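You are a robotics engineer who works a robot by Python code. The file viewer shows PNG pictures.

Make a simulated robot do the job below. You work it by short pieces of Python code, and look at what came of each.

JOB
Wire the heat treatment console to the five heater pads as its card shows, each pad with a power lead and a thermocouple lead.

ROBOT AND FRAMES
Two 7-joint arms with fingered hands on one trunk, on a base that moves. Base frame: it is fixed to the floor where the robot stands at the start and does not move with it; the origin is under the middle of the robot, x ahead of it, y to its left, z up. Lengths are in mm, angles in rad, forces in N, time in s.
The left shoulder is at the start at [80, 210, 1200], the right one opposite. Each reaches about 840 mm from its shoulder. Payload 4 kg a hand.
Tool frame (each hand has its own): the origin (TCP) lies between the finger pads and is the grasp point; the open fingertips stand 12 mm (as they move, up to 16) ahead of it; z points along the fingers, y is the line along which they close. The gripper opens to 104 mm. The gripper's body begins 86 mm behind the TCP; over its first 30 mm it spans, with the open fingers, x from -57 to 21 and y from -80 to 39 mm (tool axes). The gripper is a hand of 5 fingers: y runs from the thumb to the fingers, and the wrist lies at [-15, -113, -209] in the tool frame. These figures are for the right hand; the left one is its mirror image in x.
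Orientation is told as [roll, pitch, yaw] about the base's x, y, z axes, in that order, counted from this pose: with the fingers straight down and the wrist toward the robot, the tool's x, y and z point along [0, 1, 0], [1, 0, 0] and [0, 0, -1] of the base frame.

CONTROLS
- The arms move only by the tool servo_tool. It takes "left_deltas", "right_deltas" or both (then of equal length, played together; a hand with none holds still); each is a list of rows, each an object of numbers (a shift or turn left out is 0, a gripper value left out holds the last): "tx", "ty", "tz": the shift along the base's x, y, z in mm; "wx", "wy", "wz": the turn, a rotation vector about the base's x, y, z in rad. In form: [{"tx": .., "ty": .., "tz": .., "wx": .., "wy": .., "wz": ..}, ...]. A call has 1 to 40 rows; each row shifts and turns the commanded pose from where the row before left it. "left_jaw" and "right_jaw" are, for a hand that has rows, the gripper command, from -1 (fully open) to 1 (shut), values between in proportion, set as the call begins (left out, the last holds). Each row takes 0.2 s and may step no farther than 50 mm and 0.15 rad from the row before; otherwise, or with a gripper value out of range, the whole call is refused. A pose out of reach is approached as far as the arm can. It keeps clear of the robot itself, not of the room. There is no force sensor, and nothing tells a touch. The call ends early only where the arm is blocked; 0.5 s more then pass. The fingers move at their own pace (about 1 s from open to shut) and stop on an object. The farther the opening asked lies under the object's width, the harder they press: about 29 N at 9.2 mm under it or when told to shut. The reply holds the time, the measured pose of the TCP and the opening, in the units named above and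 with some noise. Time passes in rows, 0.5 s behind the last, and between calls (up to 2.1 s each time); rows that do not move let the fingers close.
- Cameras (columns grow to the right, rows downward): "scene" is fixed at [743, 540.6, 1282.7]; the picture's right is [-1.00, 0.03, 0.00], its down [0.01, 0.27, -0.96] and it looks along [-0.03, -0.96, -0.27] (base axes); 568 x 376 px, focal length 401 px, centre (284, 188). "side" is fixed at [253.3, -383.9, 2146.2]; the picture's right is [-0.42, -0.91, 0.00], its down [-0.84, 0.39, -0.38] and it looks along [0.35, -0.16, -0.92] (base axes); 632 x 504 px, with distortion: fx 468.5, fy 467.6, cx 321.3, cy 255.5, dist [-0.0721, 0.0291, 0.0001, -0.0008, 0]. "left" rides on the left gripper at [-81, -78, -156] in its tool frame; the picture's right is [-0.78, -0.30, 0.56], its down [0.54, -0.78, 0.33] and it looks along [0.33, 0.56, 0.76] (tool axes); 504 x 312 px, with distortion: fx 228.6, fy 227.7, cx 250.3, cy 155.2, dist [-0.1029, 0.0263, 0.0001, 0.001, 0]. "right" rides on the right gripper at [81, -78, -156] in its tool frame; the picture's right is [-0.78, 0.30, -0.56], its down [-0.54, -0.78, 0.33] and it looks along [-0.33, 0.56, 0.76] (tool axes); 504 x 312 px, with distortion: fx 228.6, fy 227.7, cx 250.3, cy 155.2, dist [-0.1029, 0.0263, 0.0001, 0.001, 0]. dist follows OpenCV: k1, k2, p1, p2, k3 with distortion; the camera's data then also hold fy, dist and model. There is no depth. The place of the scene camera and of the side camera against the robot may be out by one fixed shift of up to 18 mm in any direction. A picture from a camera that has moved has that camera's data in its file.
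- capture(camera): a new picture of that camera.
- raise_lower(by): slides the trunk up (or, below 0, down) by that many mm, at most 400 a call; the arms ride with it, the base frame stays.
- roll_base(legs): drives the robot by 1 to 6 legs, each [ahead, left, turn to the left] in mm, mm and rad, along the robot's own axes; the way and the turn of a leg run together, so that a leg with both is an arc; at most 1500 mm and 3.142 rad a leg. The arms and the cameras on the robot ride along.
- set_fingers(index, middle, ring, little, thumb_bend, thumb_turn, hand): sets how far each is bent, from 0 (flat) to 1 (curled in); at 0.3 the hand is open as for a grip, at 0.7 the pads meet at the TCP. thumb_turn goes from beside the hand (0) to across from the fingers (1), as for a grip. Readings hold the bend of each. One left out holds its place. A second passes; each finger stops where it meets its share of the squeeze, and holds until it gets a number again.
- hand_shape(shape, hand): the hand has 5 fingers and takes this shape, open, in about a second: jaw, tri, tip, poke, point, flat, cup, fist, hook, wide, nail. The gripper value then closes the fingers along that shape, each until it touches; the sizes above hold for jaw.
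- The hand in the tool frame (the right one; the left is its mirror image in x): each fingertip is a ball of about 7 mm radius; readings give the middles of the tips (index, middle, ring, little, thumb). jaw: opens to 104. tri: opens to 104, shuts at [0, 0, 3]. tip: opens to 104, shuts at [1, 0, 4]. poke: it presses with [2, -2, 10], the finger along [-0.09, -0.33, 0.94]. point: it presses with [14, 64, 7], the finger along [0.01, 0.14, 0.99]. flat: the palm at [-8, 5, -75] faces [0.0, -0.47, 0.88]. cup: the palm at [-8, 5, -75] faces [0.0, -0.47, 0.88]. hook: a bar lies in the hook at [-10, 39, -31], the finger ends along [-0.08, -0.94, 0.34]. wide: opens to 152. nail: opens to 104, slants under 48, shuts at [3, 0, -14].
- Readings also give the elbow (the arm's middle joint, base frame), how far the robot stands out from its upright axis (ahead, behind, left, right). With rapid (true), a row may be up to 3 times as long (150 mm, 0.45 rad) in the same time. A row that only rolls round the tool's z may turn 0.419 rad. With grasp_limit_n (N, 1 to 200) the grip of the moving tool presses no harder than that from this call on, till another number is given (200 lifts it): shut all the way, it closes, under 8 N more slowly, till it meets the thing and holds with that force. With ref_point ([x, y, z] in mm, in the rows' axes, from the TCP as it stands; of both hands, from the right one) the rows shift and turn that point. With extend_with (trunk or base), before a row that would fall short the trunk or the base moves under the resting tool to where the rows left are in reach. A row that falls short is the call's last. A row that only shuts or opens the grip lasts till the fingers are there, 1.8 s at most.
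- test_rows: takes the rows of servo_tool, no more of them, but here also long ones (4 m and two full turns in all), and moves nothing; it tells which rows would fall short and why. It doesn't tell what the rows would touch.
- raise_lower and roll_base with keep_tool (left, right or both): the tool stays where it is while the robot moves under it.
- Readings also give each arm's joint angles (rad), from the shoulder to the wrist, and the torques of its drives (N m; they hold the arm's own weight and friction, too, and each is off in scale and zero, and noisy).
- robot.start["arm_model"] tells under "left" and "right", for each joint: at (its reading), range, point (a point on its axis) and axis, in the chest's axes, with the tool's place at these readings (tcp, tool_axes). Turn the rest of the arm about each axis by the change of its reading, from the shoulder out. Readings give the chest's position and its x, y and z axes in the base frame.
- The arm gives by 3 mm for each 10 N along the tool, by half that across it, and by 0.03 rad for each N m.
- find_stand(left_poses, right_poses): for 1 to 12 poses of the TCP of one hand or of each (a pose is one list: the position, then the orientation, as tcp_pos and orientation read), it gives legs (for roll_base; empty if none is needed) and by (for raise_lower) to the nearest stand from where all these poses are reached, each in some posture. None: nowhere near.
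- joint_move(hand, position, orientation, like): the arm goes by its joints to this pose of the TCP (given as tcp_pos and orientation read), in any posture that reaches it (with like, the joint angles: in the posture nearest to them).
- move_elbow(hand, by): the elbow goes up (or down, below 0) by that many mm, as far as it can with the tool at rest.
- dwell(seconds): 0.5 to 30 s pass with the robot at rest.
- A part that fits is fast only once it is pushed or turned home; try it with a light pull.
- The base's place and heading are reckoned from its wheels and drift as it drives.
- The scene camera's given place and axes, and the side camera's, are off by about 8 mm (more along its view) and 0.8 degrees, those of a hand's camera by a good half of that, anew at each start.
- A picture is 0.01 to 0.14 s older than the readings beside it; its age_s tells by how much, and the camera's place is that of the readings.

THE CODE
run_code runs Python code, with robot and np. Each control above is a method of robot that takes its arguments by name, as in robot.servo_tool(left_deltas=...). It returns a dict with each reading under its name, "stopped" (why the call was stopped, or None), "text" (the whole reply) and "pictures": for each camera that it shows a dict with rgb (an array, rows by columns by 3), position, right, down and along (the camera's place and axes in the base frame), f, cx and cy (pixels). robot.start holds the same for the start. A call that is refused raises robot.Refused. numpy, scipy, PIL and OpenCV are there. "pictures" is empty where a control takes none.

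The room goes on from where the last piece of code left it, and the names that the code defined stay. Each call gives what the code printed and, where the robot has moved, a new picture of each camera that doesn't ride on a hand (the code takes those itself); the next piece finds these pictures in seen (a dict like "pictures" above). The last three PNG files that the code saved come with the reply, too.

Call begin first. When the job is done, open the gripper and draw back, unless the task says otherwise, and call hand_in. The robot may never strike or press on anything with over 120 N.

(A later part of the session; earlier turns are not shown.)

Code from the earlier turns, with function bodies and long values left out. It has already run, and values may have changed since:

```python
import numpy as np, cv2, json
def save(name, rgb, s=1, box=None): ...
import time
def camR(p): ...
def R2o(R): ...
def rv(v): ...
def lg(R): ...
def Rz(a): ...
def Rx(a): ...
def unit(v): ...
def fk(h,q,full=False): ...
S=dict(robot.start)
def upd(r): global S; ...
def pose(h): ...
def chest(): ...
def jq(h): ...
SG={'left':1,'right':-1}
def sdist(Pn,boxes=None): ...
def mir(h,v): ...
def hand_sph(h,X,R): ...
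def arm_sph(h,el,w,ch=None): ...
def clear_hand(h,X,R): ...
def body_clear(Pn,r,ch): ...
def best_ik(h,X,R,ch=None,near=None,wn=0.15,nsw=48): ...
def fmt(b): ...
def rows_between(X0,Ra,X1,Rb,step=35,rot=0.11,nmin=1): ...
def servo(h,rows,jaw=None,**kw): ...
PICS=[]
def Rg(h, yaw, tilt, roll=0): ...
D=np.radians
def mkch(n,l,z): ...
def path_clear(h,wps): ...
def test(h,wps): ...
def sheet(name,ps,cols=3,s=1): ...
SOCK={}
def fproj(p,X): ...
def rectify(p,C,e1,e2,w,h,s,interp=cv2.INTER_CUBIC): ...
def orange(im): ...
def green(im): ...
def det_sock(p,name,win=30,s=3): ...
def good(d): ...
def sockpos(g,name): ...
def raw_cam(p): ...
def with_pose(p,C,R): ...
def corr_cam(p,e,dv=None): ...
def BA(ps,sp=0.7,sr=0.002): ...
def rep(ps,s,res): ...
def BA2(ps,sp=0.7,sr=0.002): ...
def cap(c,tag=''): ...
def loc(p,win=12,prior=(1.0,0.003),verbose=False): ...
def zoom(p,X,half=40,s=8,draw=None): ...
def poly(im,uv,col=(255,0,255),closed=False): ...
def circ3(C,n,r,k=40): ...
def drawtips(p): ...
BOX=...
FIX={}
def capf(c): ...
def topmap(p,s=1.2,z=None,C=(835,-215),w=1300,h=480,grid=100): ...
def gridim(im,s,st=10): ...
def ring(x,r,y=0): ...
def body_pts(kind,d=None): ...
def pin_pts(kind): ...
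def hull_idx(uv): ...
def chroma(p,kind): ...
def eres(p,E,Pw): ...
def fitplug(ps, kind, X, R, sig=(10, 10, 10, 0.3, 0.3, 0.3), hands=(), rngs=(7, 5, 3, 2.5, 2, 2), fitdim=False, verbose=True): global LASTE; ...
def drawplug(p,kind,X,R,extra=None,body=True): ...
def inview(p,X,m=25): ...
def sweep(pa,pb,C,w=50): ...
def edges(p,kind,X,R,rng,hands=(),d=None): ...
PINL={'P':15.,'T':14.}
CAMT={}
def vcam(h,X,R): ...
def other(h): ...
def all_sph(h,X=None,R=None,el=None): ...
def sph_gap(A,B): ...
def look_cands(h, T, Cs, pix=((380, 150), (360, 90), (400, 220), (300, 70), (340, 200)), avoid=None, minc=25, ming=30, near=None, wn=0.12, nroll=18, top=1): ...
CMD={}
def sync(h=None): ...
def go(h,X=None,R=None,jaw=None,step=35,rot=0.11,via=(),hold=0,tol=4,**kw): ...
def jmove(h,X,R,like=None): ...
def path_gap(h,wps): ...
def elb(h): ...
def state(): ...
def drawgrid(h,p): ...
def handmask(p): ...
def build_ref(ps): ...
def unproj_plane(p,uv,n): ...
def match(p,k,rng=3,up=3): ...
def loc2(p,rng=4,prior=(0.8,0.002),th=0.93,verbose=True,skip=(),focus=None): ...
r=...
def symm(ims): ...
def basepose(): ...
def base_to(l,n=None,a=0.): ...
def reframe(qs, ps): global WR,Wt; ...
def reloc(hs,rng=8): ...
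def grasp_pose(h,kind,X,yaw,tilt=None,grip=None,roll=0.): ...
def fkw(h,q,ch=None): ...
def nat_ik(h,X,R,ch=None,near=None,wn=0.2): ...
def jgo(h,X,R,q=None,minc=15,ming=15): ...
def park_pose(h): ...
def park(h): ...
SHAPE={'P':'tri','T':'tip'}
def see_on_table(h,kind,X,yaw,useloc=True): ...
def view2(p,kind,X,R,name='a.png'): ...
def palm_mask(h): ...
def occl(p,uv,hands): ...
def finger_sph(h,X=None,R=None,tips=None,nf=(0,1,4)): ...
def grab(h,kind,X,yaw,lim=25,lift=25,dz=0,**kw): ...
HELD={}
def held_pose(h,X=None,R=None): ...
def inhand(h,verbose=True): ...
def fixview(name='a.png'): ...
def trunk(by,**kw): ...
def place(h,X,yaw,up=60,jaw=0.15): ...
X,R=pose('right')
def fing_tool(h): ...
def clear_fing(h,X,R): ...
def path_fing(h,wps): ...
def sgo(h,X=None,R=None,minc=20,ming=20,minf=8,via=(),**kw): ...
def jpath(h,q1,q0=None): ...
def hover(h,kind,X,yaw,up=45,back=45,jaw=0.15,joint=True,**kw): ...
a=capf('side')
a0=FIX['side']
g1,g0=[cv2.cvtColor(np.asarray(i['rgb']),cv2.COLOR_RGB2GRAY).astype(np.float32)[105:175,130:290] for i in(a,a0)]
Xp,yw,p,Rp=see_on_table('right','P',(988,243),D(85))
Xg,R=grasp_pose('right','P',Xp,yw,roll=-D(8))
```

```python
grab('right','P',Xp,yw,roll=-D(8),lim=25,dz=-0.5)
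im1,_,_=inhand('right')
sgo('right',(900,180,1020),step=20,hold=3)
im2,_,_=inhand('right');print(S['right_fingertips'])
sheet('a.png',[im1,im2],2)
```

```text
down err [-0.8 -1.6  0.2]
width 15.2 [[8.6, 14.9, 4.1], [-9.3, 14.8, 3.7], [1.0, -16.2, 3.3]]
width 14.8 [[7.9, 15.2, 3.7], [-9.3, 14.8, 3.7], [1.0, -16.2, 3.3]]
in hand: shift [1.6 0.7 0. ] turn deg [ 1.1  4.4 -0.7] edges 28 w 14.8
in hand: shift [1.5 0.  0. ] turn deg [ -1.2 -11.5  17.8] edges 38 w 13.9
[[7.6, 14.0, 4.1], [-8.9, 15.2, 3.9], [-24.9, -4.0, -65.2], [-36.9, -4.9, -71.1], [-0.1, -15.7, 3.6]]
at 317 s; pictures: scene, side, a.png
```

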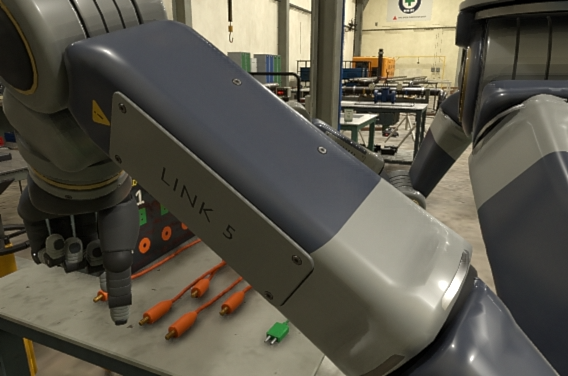

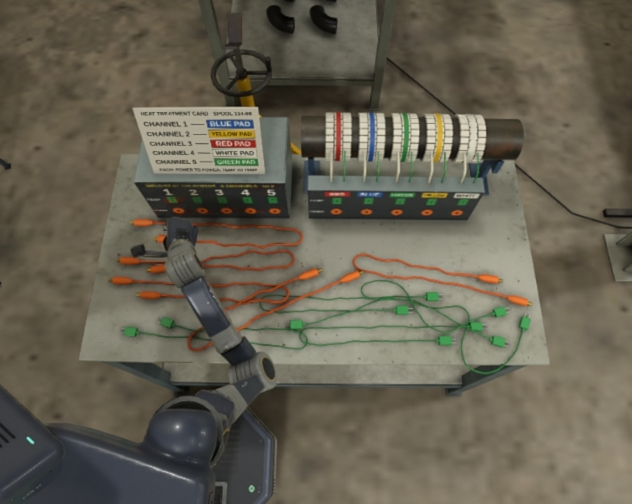

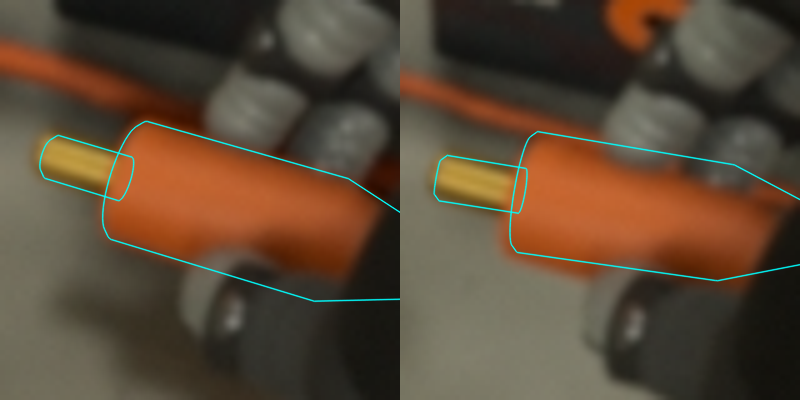

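```python
sgo('right',(860,60,1130),Rg('right',D(60),D(30)),step=25)
base_to(-42)
print(CMD['right'][0])
def ins_R(h,kind,roll=None):
    # tool orientation which points the held plug at the panel
    k,t,Q=HELD[h]
    if roll is None: roll=(-SG[h]*D(15) if kind=='P' else -SG[h]*D(90))
    return Rx(roll)@Q.T
def ins_pose(h,sock,gap,roll=None,off=(0,0,0),R=None):
    # gap: from the pin tips to the panel
    k,t,Q=HELD[h];R=ins_R(h,k,roll) if R is None else R
    return SOCK[sock]+[-gap-PINL[k],0,0]+np.array(off)-R@t,R
X,R=ins_pose('right','PR',60,roll=D(8));print(X,np.round(R,2).tolist(),fmt(nat_ik('right',X,R)))
sgo('right',X+[-40,0,150],R,step=25)
sgo('right',X+[0,0,30],R,step=20,hold=2)
state();fixview()
```

```text
base [321.486, -41.295, -0.002] dt 2.8
[ 855.6 -187.9 1129.6]
[ 941.1 -272.5  914.4] [[0.87, 0.0, 0.5], [0.0, -1.0, -0.0], [0.5, -0.0, -0.87]] q=[0.05, 0.61, -0.42, 1.23, -0.54, -1.57, 2.02] m=0.44 cl=93 cb=44 el=[556.0, -264.0, 1003.0]
left [ 717.3  333.3 1080. ] [1.56, 1.1, -1.02, 1.83, 1.52, -1.6, -0.48] el [ 384.5  430.8 1113.9] w 40.2
right [ 942.6 -271.7  942.2] [0.13, 0.68, -0.56, 1.28, -0.44, -1.66, 2.02] el [ 569.3 -286.9 1015.6] w 14.5
chest [ 321.5  -41.2 1258.2]
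at 326 s; pictures: scene, side, a.png
```

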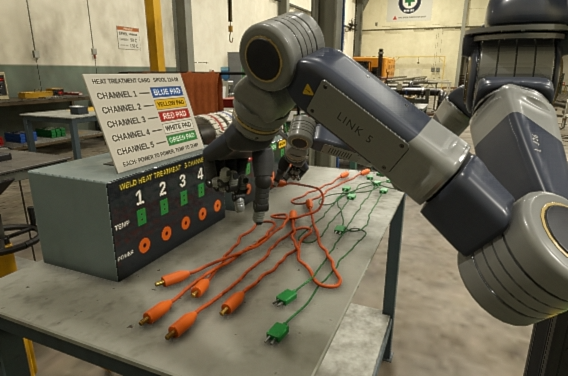

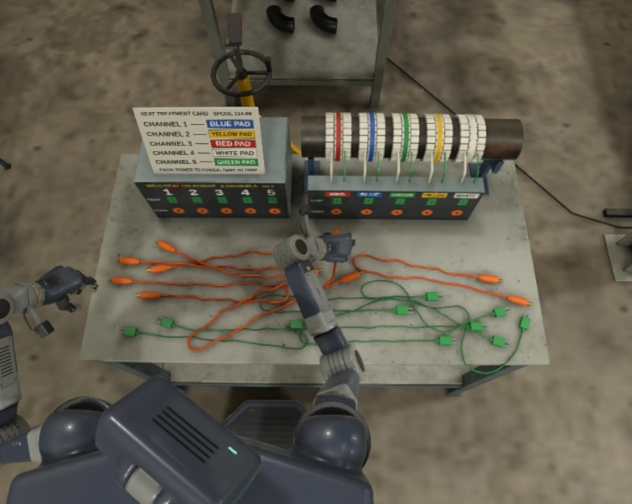

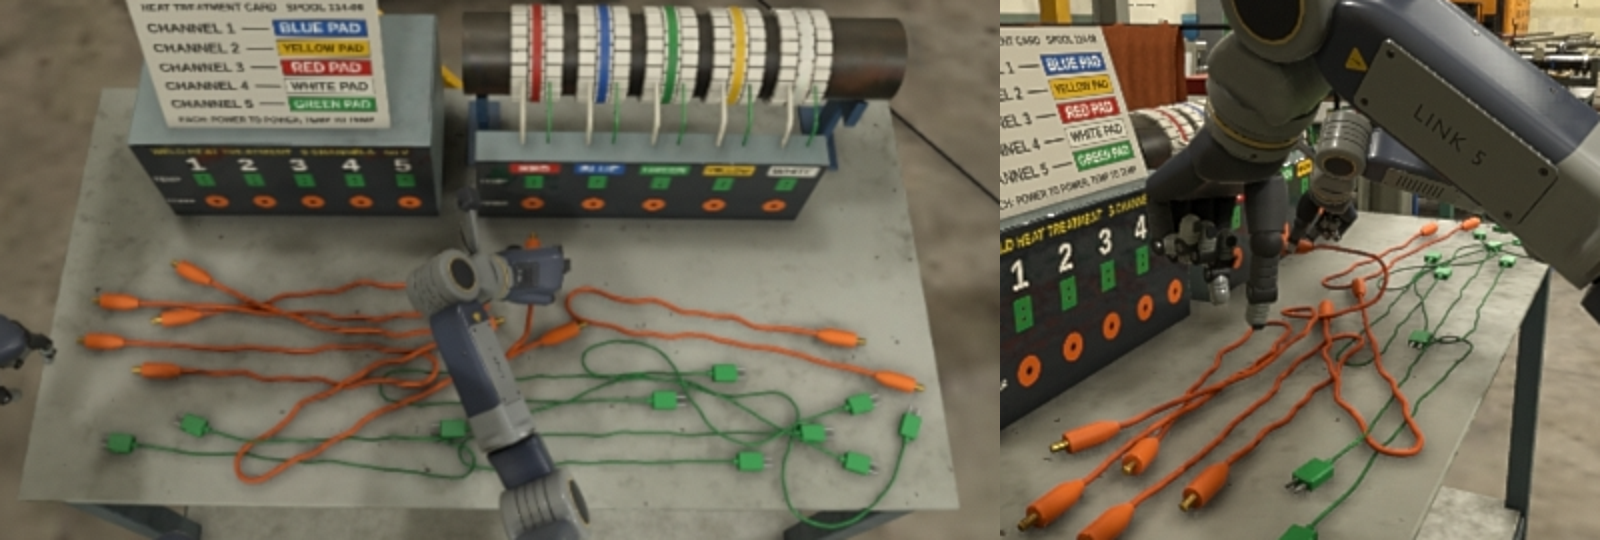

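```python
def ins_R(h,kind,roll=None):
    k,t,Q=HELD[h]
    if kind=='T': return Rx(-SG[h]*D(90)+(roll or 0))@Q.T
    roll=-SG[h]*D(15) if roll is None else roll
    a=Q[:,0];y=np.array([0,1.,0]);y=unit(y-a*(a@y))*SG[h];Q0=np.c_[a,y,np.cross(a,y)]
    return Rx(roll)@Q0.T
def los(C,T,A):
    Pn=C+(T-C)*np.linspace(0,1,25)[:,None];return float(np.min(np.linalg.norm(Pn[:,None]-A[0][None],axis=2)-A[1][None]))
def obs_plan(h,sock,Xi,Ri,offs=None,top=3,zmin=935):
    o=other(h);b=nat_ik(h,Xi,Ri,near=jq(h),wn=2);A=all_sph(h,Xi,Ri,b[5]);T=SOCK[sock]+[-15,0,0];s=SG[o]
    A2=all_sph(h);AA=(np.vstack([A[0],A2[0]]),np.r_[A[1],A2[1]]);H=hand_sph(h,Xi,Ri)
    offs=offs or [(dn,s*dl,dz) for dn,dl in((-90,200),(-110,240),(-110,290)) for dz in(50,90,130)]
    Cs=[T+d for d in offs if los(T+d,T,H)>3]
    c=look_cands(o,T,Cs,avoid=AA,ming=25,minc=30,top=200,wn=0.03,pix=((380,150),(340,100),(400,220),(330,190),(300,70)))
    c=[k for k in c if k[1][2]>zmin and k[3][1][5]<0]
    c.sort(key=lambda k:-(k[0]-np.linalg.norm(Cs[k[6]]-T)/600-(Cs[k[6]][2]-T[2])/800))
    for k in c[:top]: print(round(k[0],2),k[1],np.round(R2o(k[2]),2).tolist(),fmt(k[3]),'c %.0f g %.0f'%k[4:6],Cs[k[6]]-T,k[7],jpath(o,k[3][1]))
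    return c
X,R=ins_pose('right','PR',20);sgo('right',X+[-20,0,10],R,step=15)
X,R=ins_pose('right','PR',-15);print(clear_hand('right',X,R),clear_fing('right',X,R))
t0=time.time();c=obs_plan('right','PR',X,R,top=6);print(time.time()-t0)
```

```text
34.35000000000002 6.765578987075514
0.54 [ 875.3 -178.9  953.9] [2.09, 1.14, -2.28] q=[0.29, 0.84, -1.31, 1.06, 1.97, -0.71, 2.19] m=0.81 cl=104 cb=112 el=[604.0, 253.0, 1054.0] c 43 g 37 [-110.  290.   50.] (380, 150) (43, 37, 954)
0.6 [ 867.2 -160.   960. ] [1.02, 1.5, 2.85] q=[0.19, 0.71, -0.89, 1.25, 1.15, -1.06, 2.39] m=0.61 cl=106 cb=80 el=[579.0, 221.0, 1022.0] c 64 g 47 [-110.  290.  130.] (380, 150) (64, 47, 960)
0.52 [ 870.2 -167.5  937.2] [2.58, 1.48, -1.88] q=[0.19, 0.65, -0.9, 1.15, 1.29, -0.92, 2.19] m=0.81 cl=99 cb=71 el=[565.0, 219.0, 1012.0] c 33 g 57 [-110.  290.   90.] (380, 150) (33, 57, 937)
0.57 [ 867.6 -160.6  961. ] [-1.99, 1.22, -0.34] q=[0.27, 0.65, -0.96, 1.18, 1.41, -0.84, 1.72] m=1.14 cl=100 cb=78 el=[561.0, 232.0, 1012.0] c 47 g 46 [-110.  290.  130.] (340, 100) (47, 46, 961)
0.4000205993652344
at 327 s; pictures: scene, side
```

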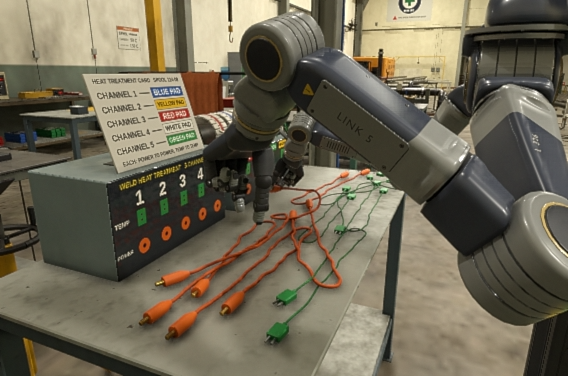

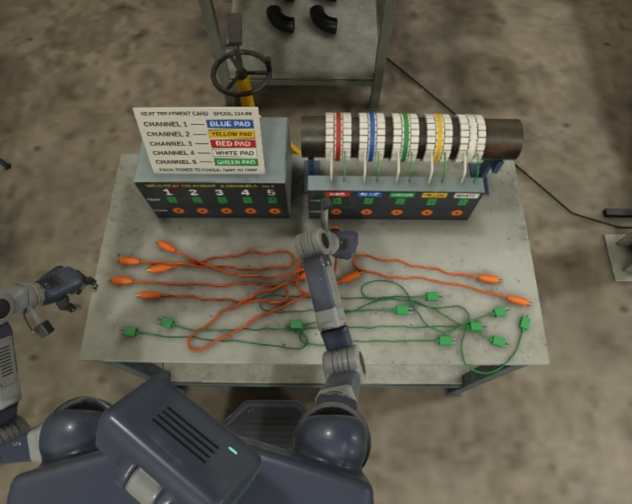

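```python
def obs_go(o,k):
    X,R=k[1],k[2];Xa=X+[-20,SG[o]*70,50];b=best_ik(o,Xa,R,near=k[3][1],wn=2)
    if S[o+'_gripper_width']>20: go(o,jaw=0.8,hold=2)
    jgo(o,Xa,R,b[1]);sgo(o,X,R,hold=2,ming=15)
def measure(h,sock,sig=None,rngs=(6,4,3,2,2),show=True,doreframe=False,name='a.png',rng=4):
    k=HELD[h][0];o=other(h);ps=[cap(h),cap(o)]
    qs=[loc2(p,rng=rng,prior=(3,0.005) if doreframe else (1.0,0.0025),focus=SOCK[sock]) for p in ps]
    if doreframe:
        ii=[i for i in(0,1) if len(qs[i]['M'])>=3];reframe([qs[i] for i in ii],[ps[i] for i in ii])
    # the hand's pose as its located camera gives it
    if len(qs[0]['M'])>=2: Rt=camR(qs[0])@CAMT[h][1].T;Xt=qs[0]['position']-Rt@CAMT[h][0]
    else: Xt,Rt=CMD[h]
    Xh,Rh=held_pose(h,Xt,Rt)
    sig=sig or ((4,3,4,.01,.15,.15) if k=='P' else (4,3,4,.06,.15,.08))
    Xf,Rf=fitplug(qs,k,Xh,Rh,sig=sig,hands=[finger_sph(h,Xt,Rt,np.array(S[h+'_fingertips']))],rngs=rngs)
    tip=Xf+Rf[:,0]*PINL[k]-SOCK[sock];a=Rf[:,0]
    print('TIP',tip,'yaw %.1f pitch %.1f'%(np.degrees(np.arctan2(a[1],a[0])),np.degrees(np.arcsin(a[2]))),('roll %.1f'%np.degrees(np.arctan(Rf[1,1]/Rf[2,1])) if k=='T' else ''),'hand-cmd',Xt-CMD[h][0],'in-hand shift',Rh.T@(Xf-Xh))
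    global MEAS;MEAS=dict(qs=qs,X=Xf,R=Rf,Xt=Xt,Rt=Rt,E=LASTE)
    if show: showfit(h,sock,name)
    return Xf,Rf
def showfit(h,sock,name='a.png',dots=True):
    k=HELD[h][0];Xf,Rf=MEAS['X'],MEAS['R'];ims=[]
    for q,E in zip(MEAS['qs'],MEAS['E']):
        C=Xf+Rf[:,0]*2;half=int(round(228*42/np.linalg.norm(q['position']-C)/5)*5);s=int(round(260/half))
        def ex(im,tf,q=q,E=E,half=half,s=s):
            for dz in((0,) if k=='P' else(-5.55,5.55)): poly(im,tf(circ3(SOCK[sock]+[0,0,dz],(1,0,0),4.75 if k=='P' else 2.5)),(255,255,0))
            if dots and E is not None:
                c=fproj(q,C[None])[0];o=np.round(c)-half
                for e in E['e']: cv2.circle(im,tuple(np.round((e-o+.5)*s-.5).astype(int)),1,(255,0,255),-1)
        ims.append(zoom(q,C,half,s,drawplug(q,k,Xf,Rf,ex)))
    sheet(name,ims,2)
obs_go('left',c[0])
X,R=ins_pose('right','PR',14);sgo('right',X,R,step=10,hold=2)
Xf,Rf=measure('right','PR',doreframe=True,rng=7)
sheet('b.png',MEAS['qs'],2,1.5)
```

```text
loc2 right 7 PR LR PB TB LB PG tp med 0.10 max 0.33 [-4.3 -0.5  0.9] [-0.1  0.3 -2.4]
loc2 left 3 PR LR LB med 0.02 max 0.04 [-4.8 -0.9  0.1] [ 0.1 -0.  -3.3]
reframe [ 4.9  0.9 -0.2] yaw 0.0017
fit [1008.8 -271.3  906. ] axis [0.985, 0.026, -0.169] [(44, 137, 0.14), (48, 101, 0.1)] 
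TIP [-16.4   1.1  -6.5] yaw 1.5 pitch -9.7  hand-cmd [ 1.4  0.2 -0.1] in-hand shift [ 1.3 -0.4 -4.2]
at 337 s; pictures: scene, side, a.png, b.png
```

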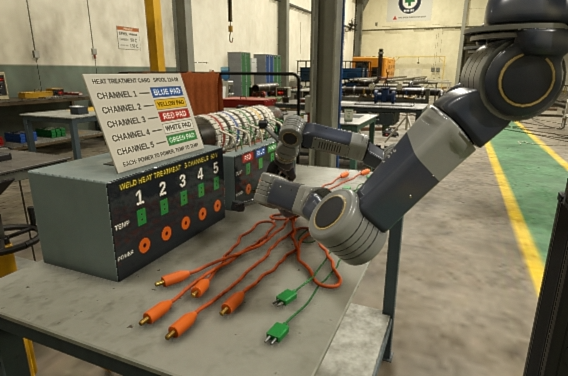

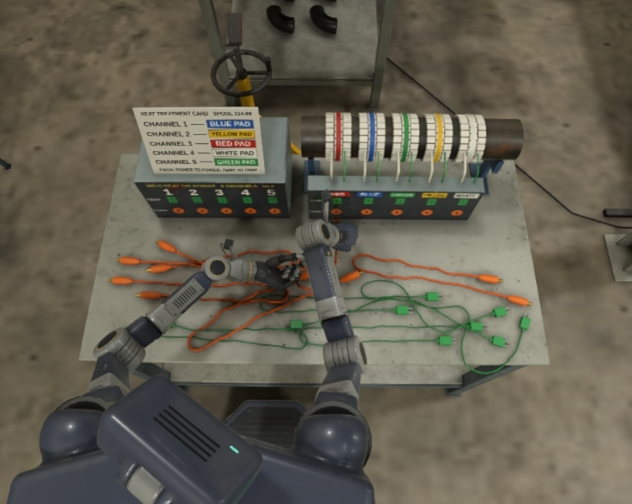

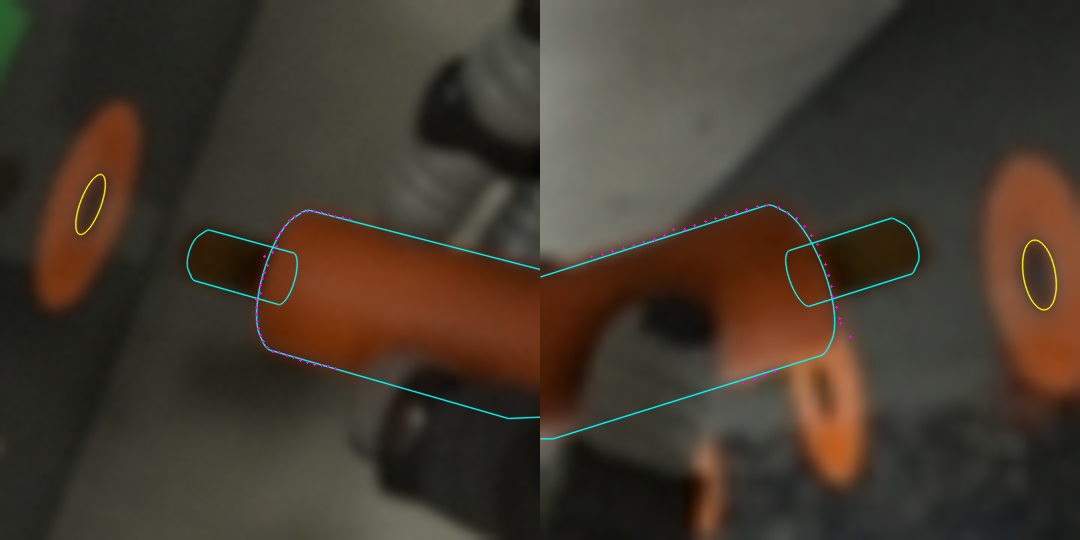

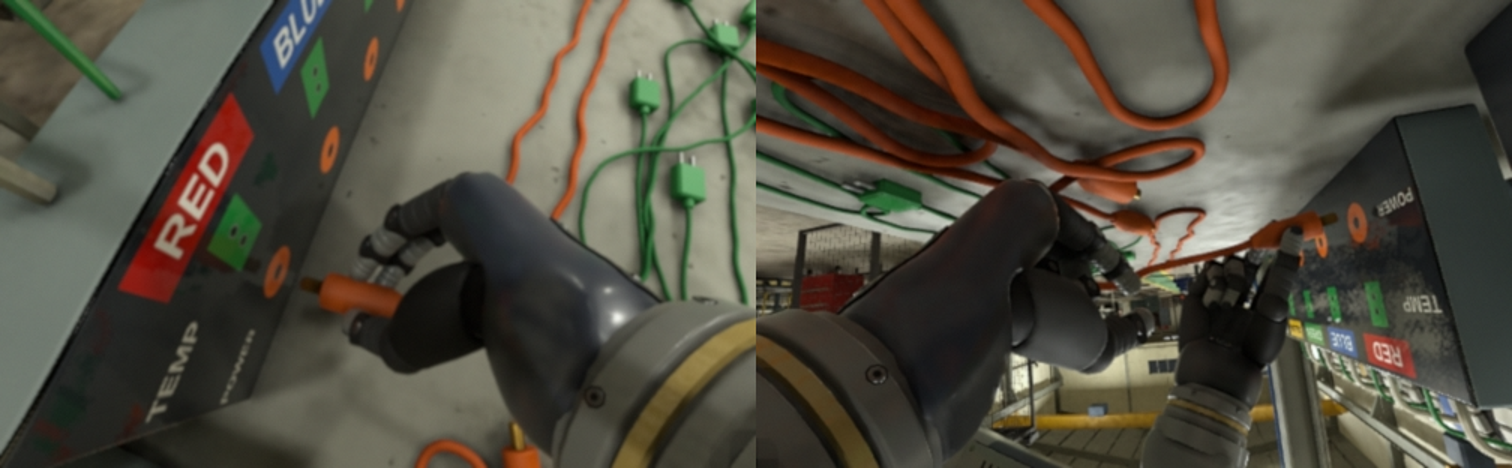

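```python
def adopt(h,w=1.0):
    k,t,Q=HELD[h];X,R=CMD[h];Xf,Rf=MEAS['X'],MEAS['R']
    t2=R.T@(Xf-X);Q2=R.T@Rf
    HELD[h]=(k,t+(t2-t)*w,Q@rv(lg(Q.T@Q2)*w))
def measure(h,sock,sig=None,rngs=(6,4,3,2,2),show=True,doreframe=False,name='a.png',rng=4):
    k=HELD[h][0];o=other(h);ps=[cap(h),cap(o)]
    qs=[loc2(p,rng=rng,prior=(3,0.005) if doreframe else (1.0,0.0025),focus=SOCK[sock],verbose=False) for p in ps]
    print('loc',[(len(q['M']),q.get('dv',np.zeros(3))[:3].round(1).tolist()) for q in qs],end=' ')
    if doreframe:
        ii=[i for i in(0,1) if len(qs[i]['M'])>=3];reframe([qs[i] for i in ii],[ps[i] for i in ii])
    if len(qs[0]['M'])>=2: Rt=camR(qs[0])@CAMT[h][1].T;Xt=qs[0]['position']-Rt@CAMT[h][0]
    else: Xt,Rt=CMD[h]
    Xh,Rh=held_pose(h,Xt,Rt) if doreframe else held_pose(h)
    sig=sig or ((4,3,4,.01,.15,.15) if k=='P' else (4,3,4,.06,.15,.08))
    Xf,Rf=fitplug(qs,k,Xh,Rh,sig=sig,hands=[finger_sph(h,Xt,Rt,np.array(S[h+'_fingertips']))],rngs=rngs,verbose=False)
    tip=Xf+Rf[:,0]*PINL[k]-SOCK[sock];a=Rf[:,0]
    print('TIP',tip,'yaw %.1f pitch %.1f'%(np.degrees(np.arctan2(a[1],a[0])),np.degrees(np.arcsin(a[2]))),('roll %.1f'%np.degrees(np.arctan(Rf[1,1]/Rf[2,1])) if k=='T' else ''),'hand-cmd',Xt-CMD[h][0],'edges',[len(E['t']) if E else 0 for E in LASTE],'w',S[h+'_gripper_width'])
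    global MEAS;MEAS=dict(qs=qs,X=Xf,R=Rf,Xt=Xt,Rt=Rt,E=LASTE,tip=tip)
    if show: showfit(h,sock,name)
    return Xf,Rf
adopt('right')
X,R=ins_pose('right','PR',9);print(np.degrees(np.arcsin(R[0,2])));sgo('right',X,R,step=8,rot=0.05,hold=3)
measure('right','PR');adopt('right')
X,R=ins_pose('right','PR',6);sgo('right',X,R,step=8,rot=0.05,hold=3)
measure('right','PR',name='b.png');print(S['right_fingertips'],S['right_joint torques'])
```

```text
39.792738344871005
loc [(7, [-0.7, 0.1, 0.2]), (2, [-0.5, -0.2, -0.1])] TIP [-7.9  0.3 -0.3] yaw -0.5 pitch -0.9  hand-cmd [2.2 0.9 0.9] edges [43, 49] w 14.9
loc [(5, [0.6, 0.6, -0.6]), (2, [-0.5, -0.2, -0.1])] TIP [-6.3  0.  -0.6] yaw 0.1 pitch -0.3  hand-cmd [1.9 0.8 0.6] edges [43, 51] w 14.9
[[9.7, 12.8, 3.1], [-8.4, 13.9, 4.0], [-24.6, -4.0, -66.0], [-36.9, -4.9, -71.1], [1.1, -15.8, 2.7]] [0.43, 12.98, 1.02, 6.52, -0.83, 0.49, -0.01]
at 339 s; pictures: scene, side, a.png, b.png
```

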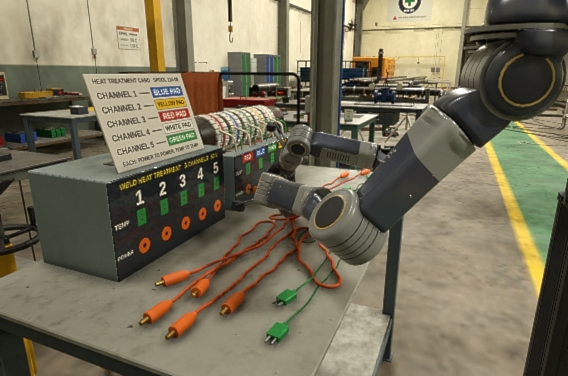

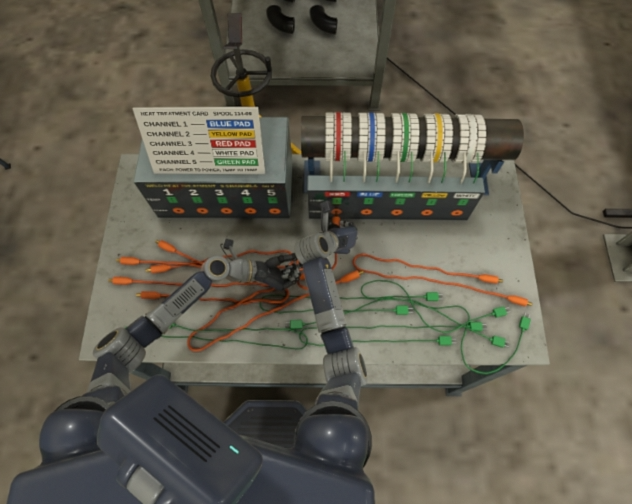

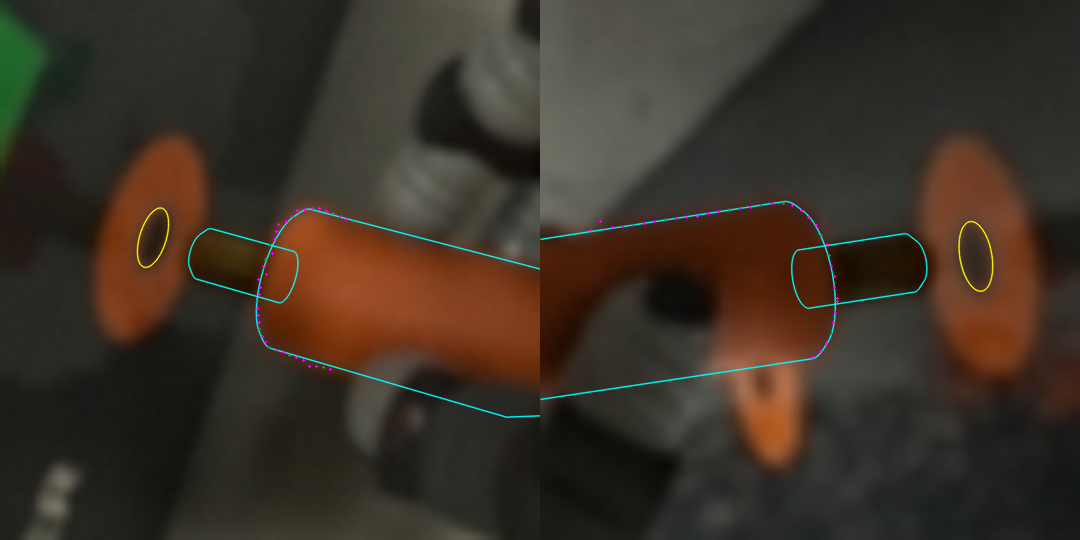

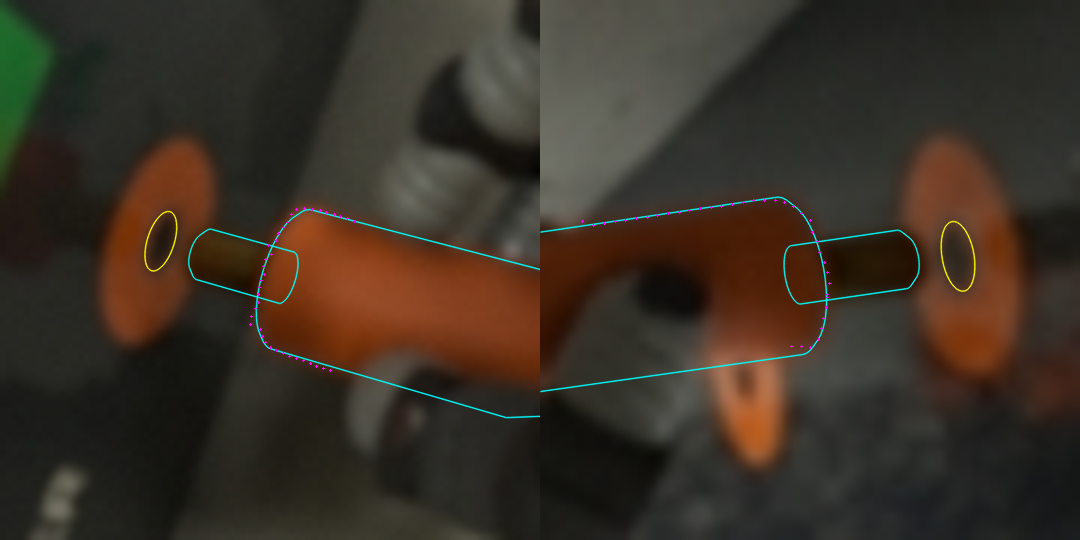

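```python
def tau(h): return np.array(S[h+'_joint torques'])
def force(h,t0):
    c,Rc=chest();X,R,pts,axs=fk(h,jq(h),True);J=np.array([np.cross(a,X-p)/1000 for a,p in zip(axs,pts)])
    w=1/np.array([.5,.6,.4,.4,.2,.15,.05]);F=np.linalg.lstsq(J*w[:,None],(tau(h)-t0)*w,rcond=None)[0];return Rc@F
def push(h,sock,gaps,R=None,off=(0,0,0),step=1.5,fmax=30):
    R=CMD[h][1] if R is None else R
    for g in gaps:
        X,_=ins_pose(h,sock,g,R=R,off=off);go(h,X,R,step=step,hold=1,tol=99);F=force(h,TAU0)
        print('gap %.1f'%g,'dev',pose(h)[0]-X,'F',F,'w',S[h+'_gripper_width'],np.array(S[h+'_fingertips'])[[0,4]].tolist())
        if F[0]>fmax: print('force limit');return False
    return True
adopt('right',0.7);X,R=ins_pose('right','PR',3);go('right',X,R,step=2,hold=2);TAU0=tau('right')
push('right','PR',[0,-3,-6],fmax=15)
measure('right','PR')
```

```text
gap 0.0 dev [ 2.4  0.5 -0.7] F [-0.3  0.2  0.2] w 14.9 [[9.7, 12.8, 3.1], [1.1, -15.8, 2.7]]
gap -3.0 dev [1.2 1.2 0. ] F [ 1.6 -0.  -0.2] w 15.0 [[9.7, 12.8, 3.1], [1.1, -15.8, 2.7]]
gap -6.0 dev [0.4 0.7 1.3] F [ 3.1 -0.1 -1.8] w 14.2 [[6.2, 12.7, 2.6], [0.6, -14.8, 2.2]]
loc [(6, [0.1, 0.6, 0.4]), (2, [-0.5, -0.2, -0.1])] TIP [ 3.5 -0.1 -0.1] yaw -1.3 pitch 1.0  hand-cmd [1.2 1.4 0.4] edges [34, 45] w 14.2
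at 342 s; pictures: scene, side, a.png
```

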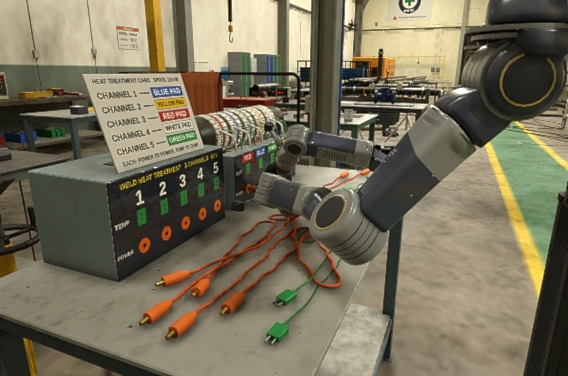

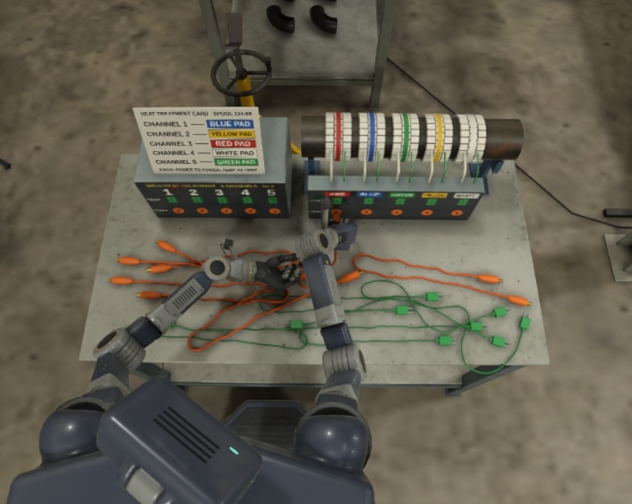

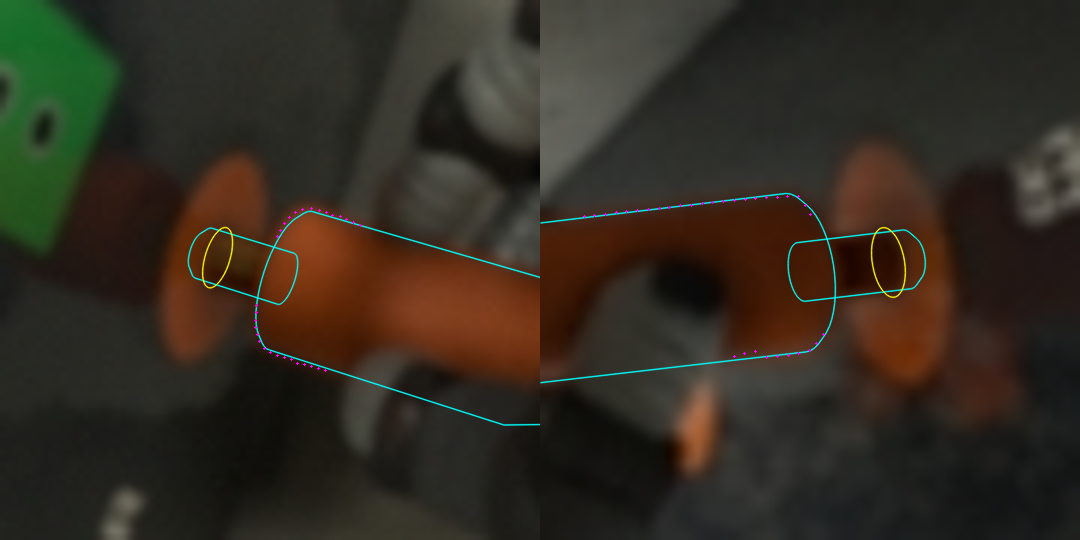

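```python
push('right','PR',[-9,-12,-15,-17],fmax=22)
measure('right','PR')
```

```text
gap -9.0 dev [ 1.   1.2 -0.7] F [ 2.6  0.7 -0.9] w 14.2 [[6.2, 12.7, 2.6], [0.6, -14.8, 2.2]]
gap -12.0 dev [-0.7  0.2  1.9] F [ 6.7 -0.6 -3.3] w 14.2 [[6.2, 12.7, 2.6], [-0.8, -15.1, 3.3]]
gap -15.0 dev [-0.8  0.8  0.9] F [ 7.5  0.9 -0.7] w 14.6 [[6.2, 12.7, 2.6], [-0.8, -15.1, 2.0]]
gap -17.0 dev [-2.3  0.9  0.8] F [11.2  0.6 -2.2] w 14.6 [[6.2, 12.7, 2.6], [-0.8, -15.1, 2.0]]
loc [(6, [-0.9, 0.8, -0.8]), (2, [0.0, 0.1, 0.4])] TIP [18.7  2.6  1.2] yaw 5.3 pitch 3.1  hand-cmd [-3.   0.8  1. ] edges [54, 46] w 14.6
at 346 s; pictures: scene, side, a.png
```

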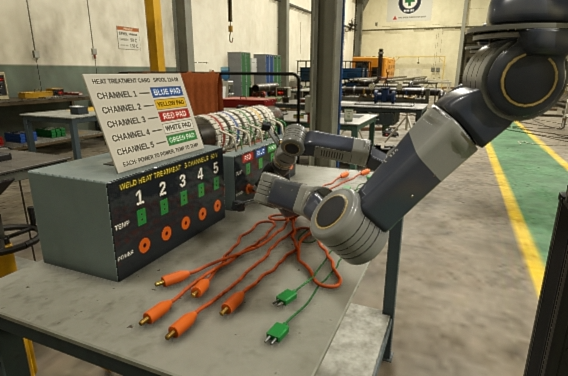

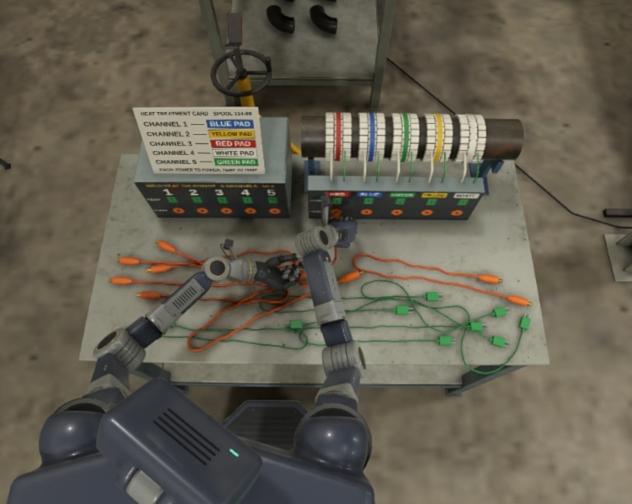

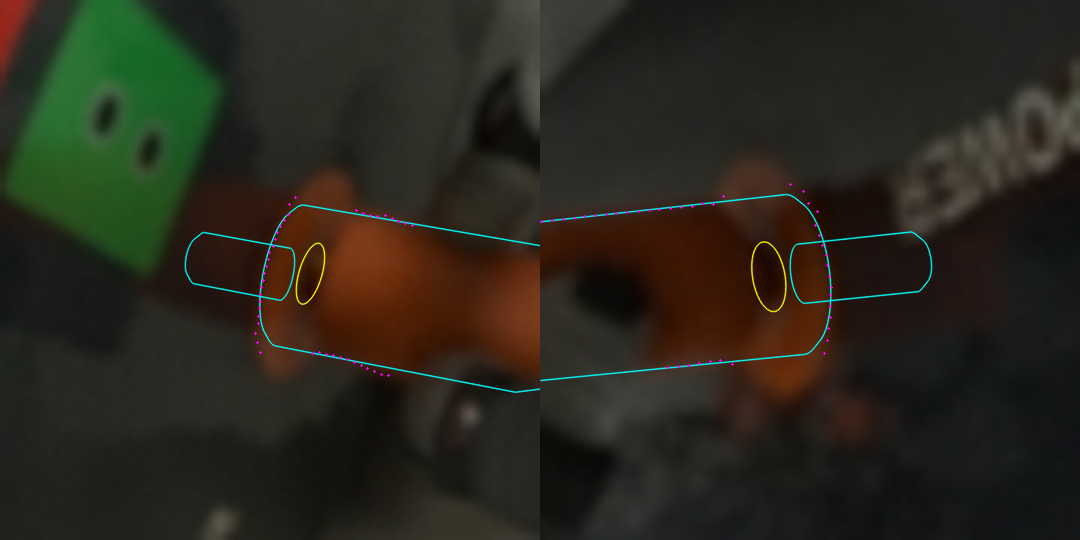

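```python
def enh(im):
    im=im.astype(float);g=min(3.0,200/max(np.percentile(im,97),1));return (255*np.clip(im*g/255,0,1)**0.8).astype(np.uint8)
def upright(q,C,size=90,s=6,up=(0,0,1)):
    # virtual camera at q looking straight at C; the panel's normal runs across the picture
    d=unit(C-q['position']);e1=unit(np.array([1.,0,0])-d*d[0]);e2=np.cross(d,e1)
    if e2[2]>0.3: e1,e2=-e1,-e2
    im=rectify(q,C,e1,e2,size,size*0.66,s)[0]
    def tf(X):
        X=np.atleast_2d(X);v=X-q['position'];Y=q['position']+v*(((C-q['position'])@d)/(v@d))[:,None]-C
        return np.c_[(Y@e1+size/2)*s-.5,(Y@e2+size*0.33)*s-.5]
    return enh(im),tf
def seatview(sock,hs,name='a.png',qs=None):
    k=sock[0];qs=qs or [loc2(cap(h),focus=SOCK[sock],prior=(1.0,0.0025),verbose=False,skip=(sock,)) for h in hs];ims=[];ims2=[]
    R=np.eye(3) if k=='P' else Rx(D(90))
    for q in qs:
        im,tf=upright(q,SOCK[sock]+[-25,0,0]);ims2.append(im.copy());uv=tf(SOCK[sock]+body_pts(k)@R.T);poly(im,uv[hull_idx(uv)],(0,255,255),True);ims.append(im)
    sheet(name,ims+ims2,len(qs));return qs
push('right','PR',[-19,-21,-23],fmax=24)
seatview('PR',['right','left']);
```

```text
gap -19.0 dev [-4.6  0.   0.2] F [14.6  0.  -4.3] w 14.8 [[6.9, 11.8, 2.7], [-1.9, -15.4, 2.7]]
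gap -21.0 dev [-6.6 -0.1  0.8] F [16.3  0.7 -3. ] w 14.7 [[6.9, 11.8, 2.7], [-1.9, -15.4, 2.7]]
gap -23.0 dev [-6.5 -1.4  1.5] F [18.4  1.1 -3.4] w 13.6 [[7.8, 12.1, 3.3], [-3.5, -14.6, 2.9]]
at 348 s; pictures: scene, side, a.png
```

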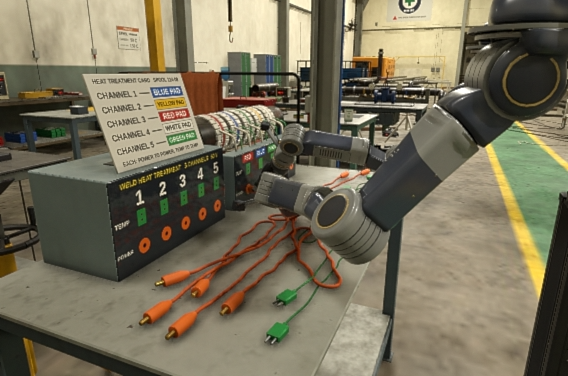

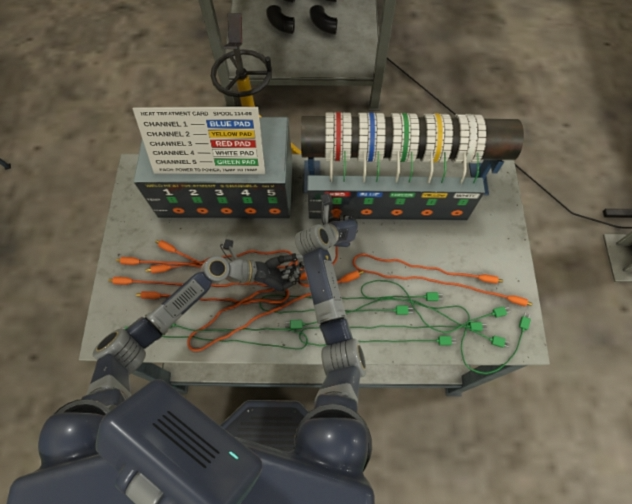

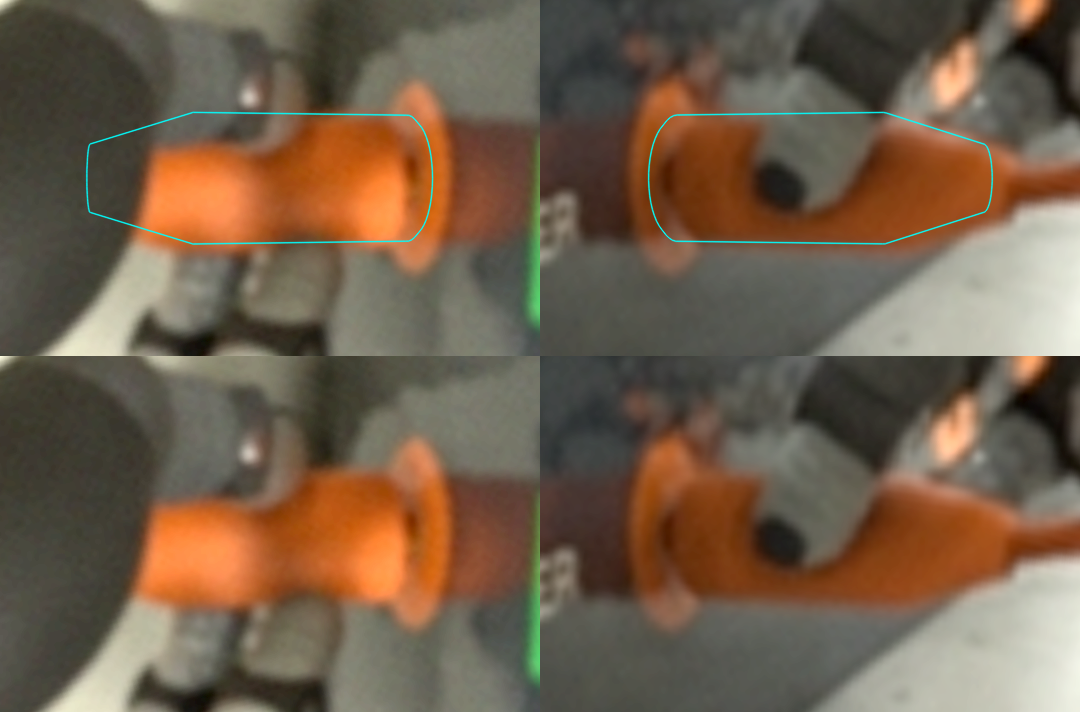

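```python
go('right',jaw=1,hold=2,grasp_limit_n=200,tol=99)
push('right','PR',[-24.5,-26,-27.5,-29],off=(0,0.7,1.0),fmax=28)
seatview('PR',['right','left']);
```

```text
gap -24.5 dev [-3.9 -1.1  1. ] F [12.3  1.5 -2.5] w 14.1 [[7.1, 12.7, 3.9], [-2.9, -15.3, 2.1]]
gap -26.0 dev [-5.2 -1.1  1. ] F [14.   1.8 -3.3] w 14.1 [[7.1, 12.7, 3.9], [-2.9, -15.3, 2.1]]
gap -27.5 dev [-6.5 -1.1  1. ] F [15.8  2.4 -3.7] w 14.2 [[7.1, 12.7, 3.9], [-2.9, -15.3, 2.1]]
gap -29.0 dev [-7.6  0.3  1.3] F [20.6  0.9 -5.1] w 14.2 [[7.1, 12.7, 3.9], [-4.0, -14.7, 2.5]]
at 351 s; pictures: scene, side, a.png
```

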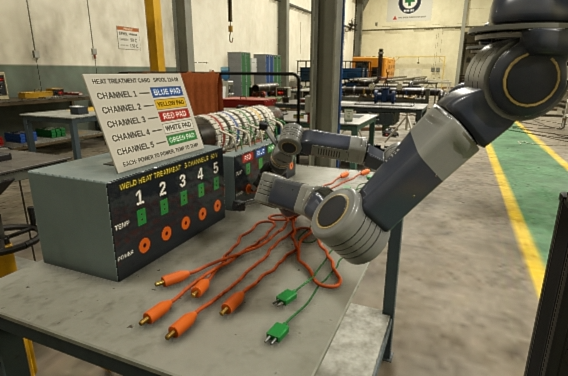

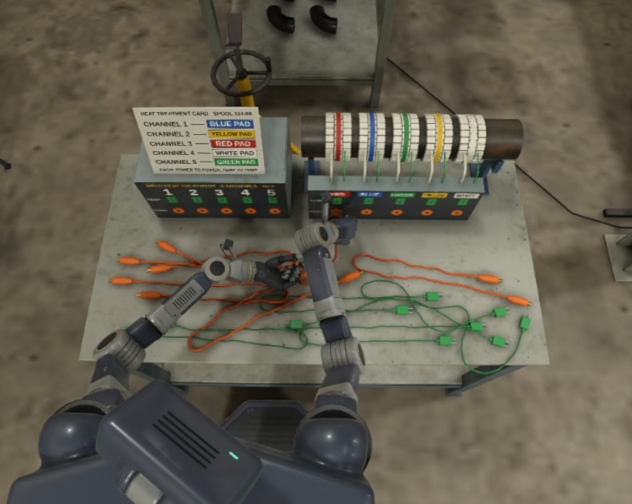

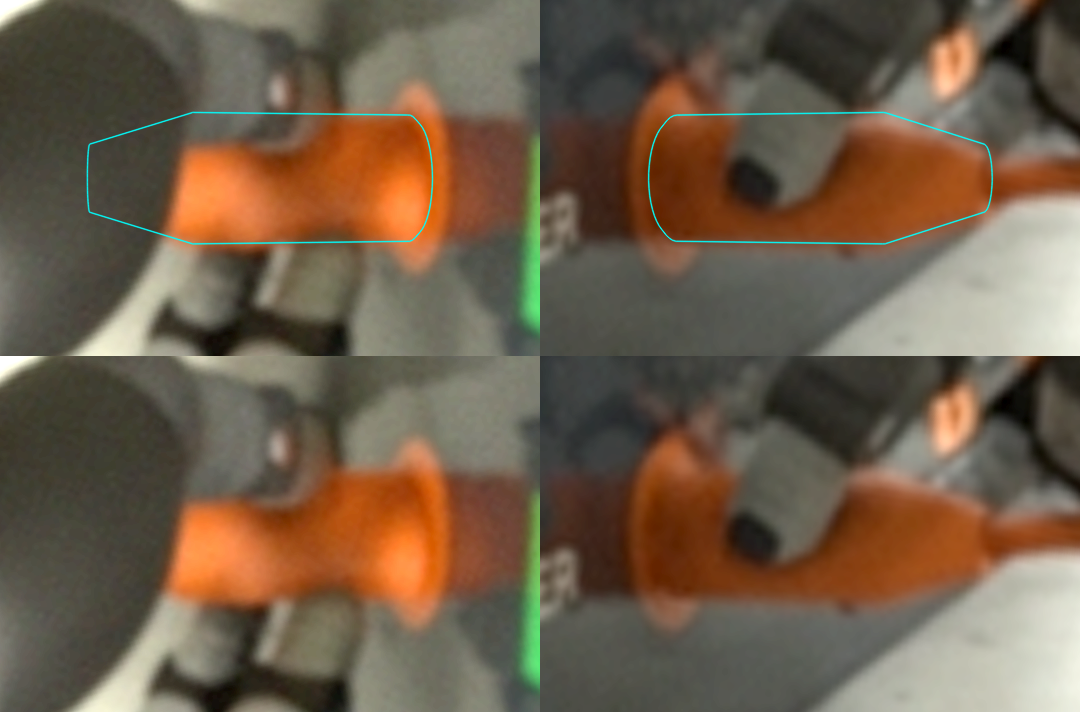

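```python
push('right','PR',[-22,-18,-15,-12.5],off=(0,0.7,1.0),step=2)
q1=seatview('PR',['right','left'])
push('right','PR',[-16],off=(0,0.7,1.0),step=2)
go('right',jaw=0.3,hold=4,tol=99)
X,R=CMD['right'];go('right',X-R[:,2]*25+[0,0,20],R,step=10);go('right',X+[-70,0,110],R,step=20);HELD.pop('right')
seatview('PR',['right','left'],'b.png');
```

```text
gap -22.0 dev [-2.3 -0.8  1.3] F [ 8.8  1.4 -2.1] w 14.1 [[7.1, 12.7, 3.9], [-3.3, -15.2, 2.1]]
gap -18.0 dev [1.1 0.8 1.3] F [ 0.7  1.9 -0.9] w 14.1 [[7.1, 12.7, 3.9], [-1.9, -14.9, 2.1]]
gap -15.0 dev [3.2 1.8 1. ] F [-3.6  2.5 -1.4] w 13.3 [[7.0, 12.6, 3.6], [-0.7, -14.5, 1.9]]
gap -12.5 dev [5.2 0.9 1.3] F [-8.7  1.6 -0.5] w 12.6 [[9.5, 11.4, 3.5], [-0.7, -14.5, 1.9]]
gap -16.0 dev [2.2 0.8 1.2] F [-2.7  2.2 -2.5] w 12.6 [[9.5, 11.4, 3.5], [-0.7, -14.5, 1.9]]
at 360 s; pictures: scene, side, a.png, b.png
```

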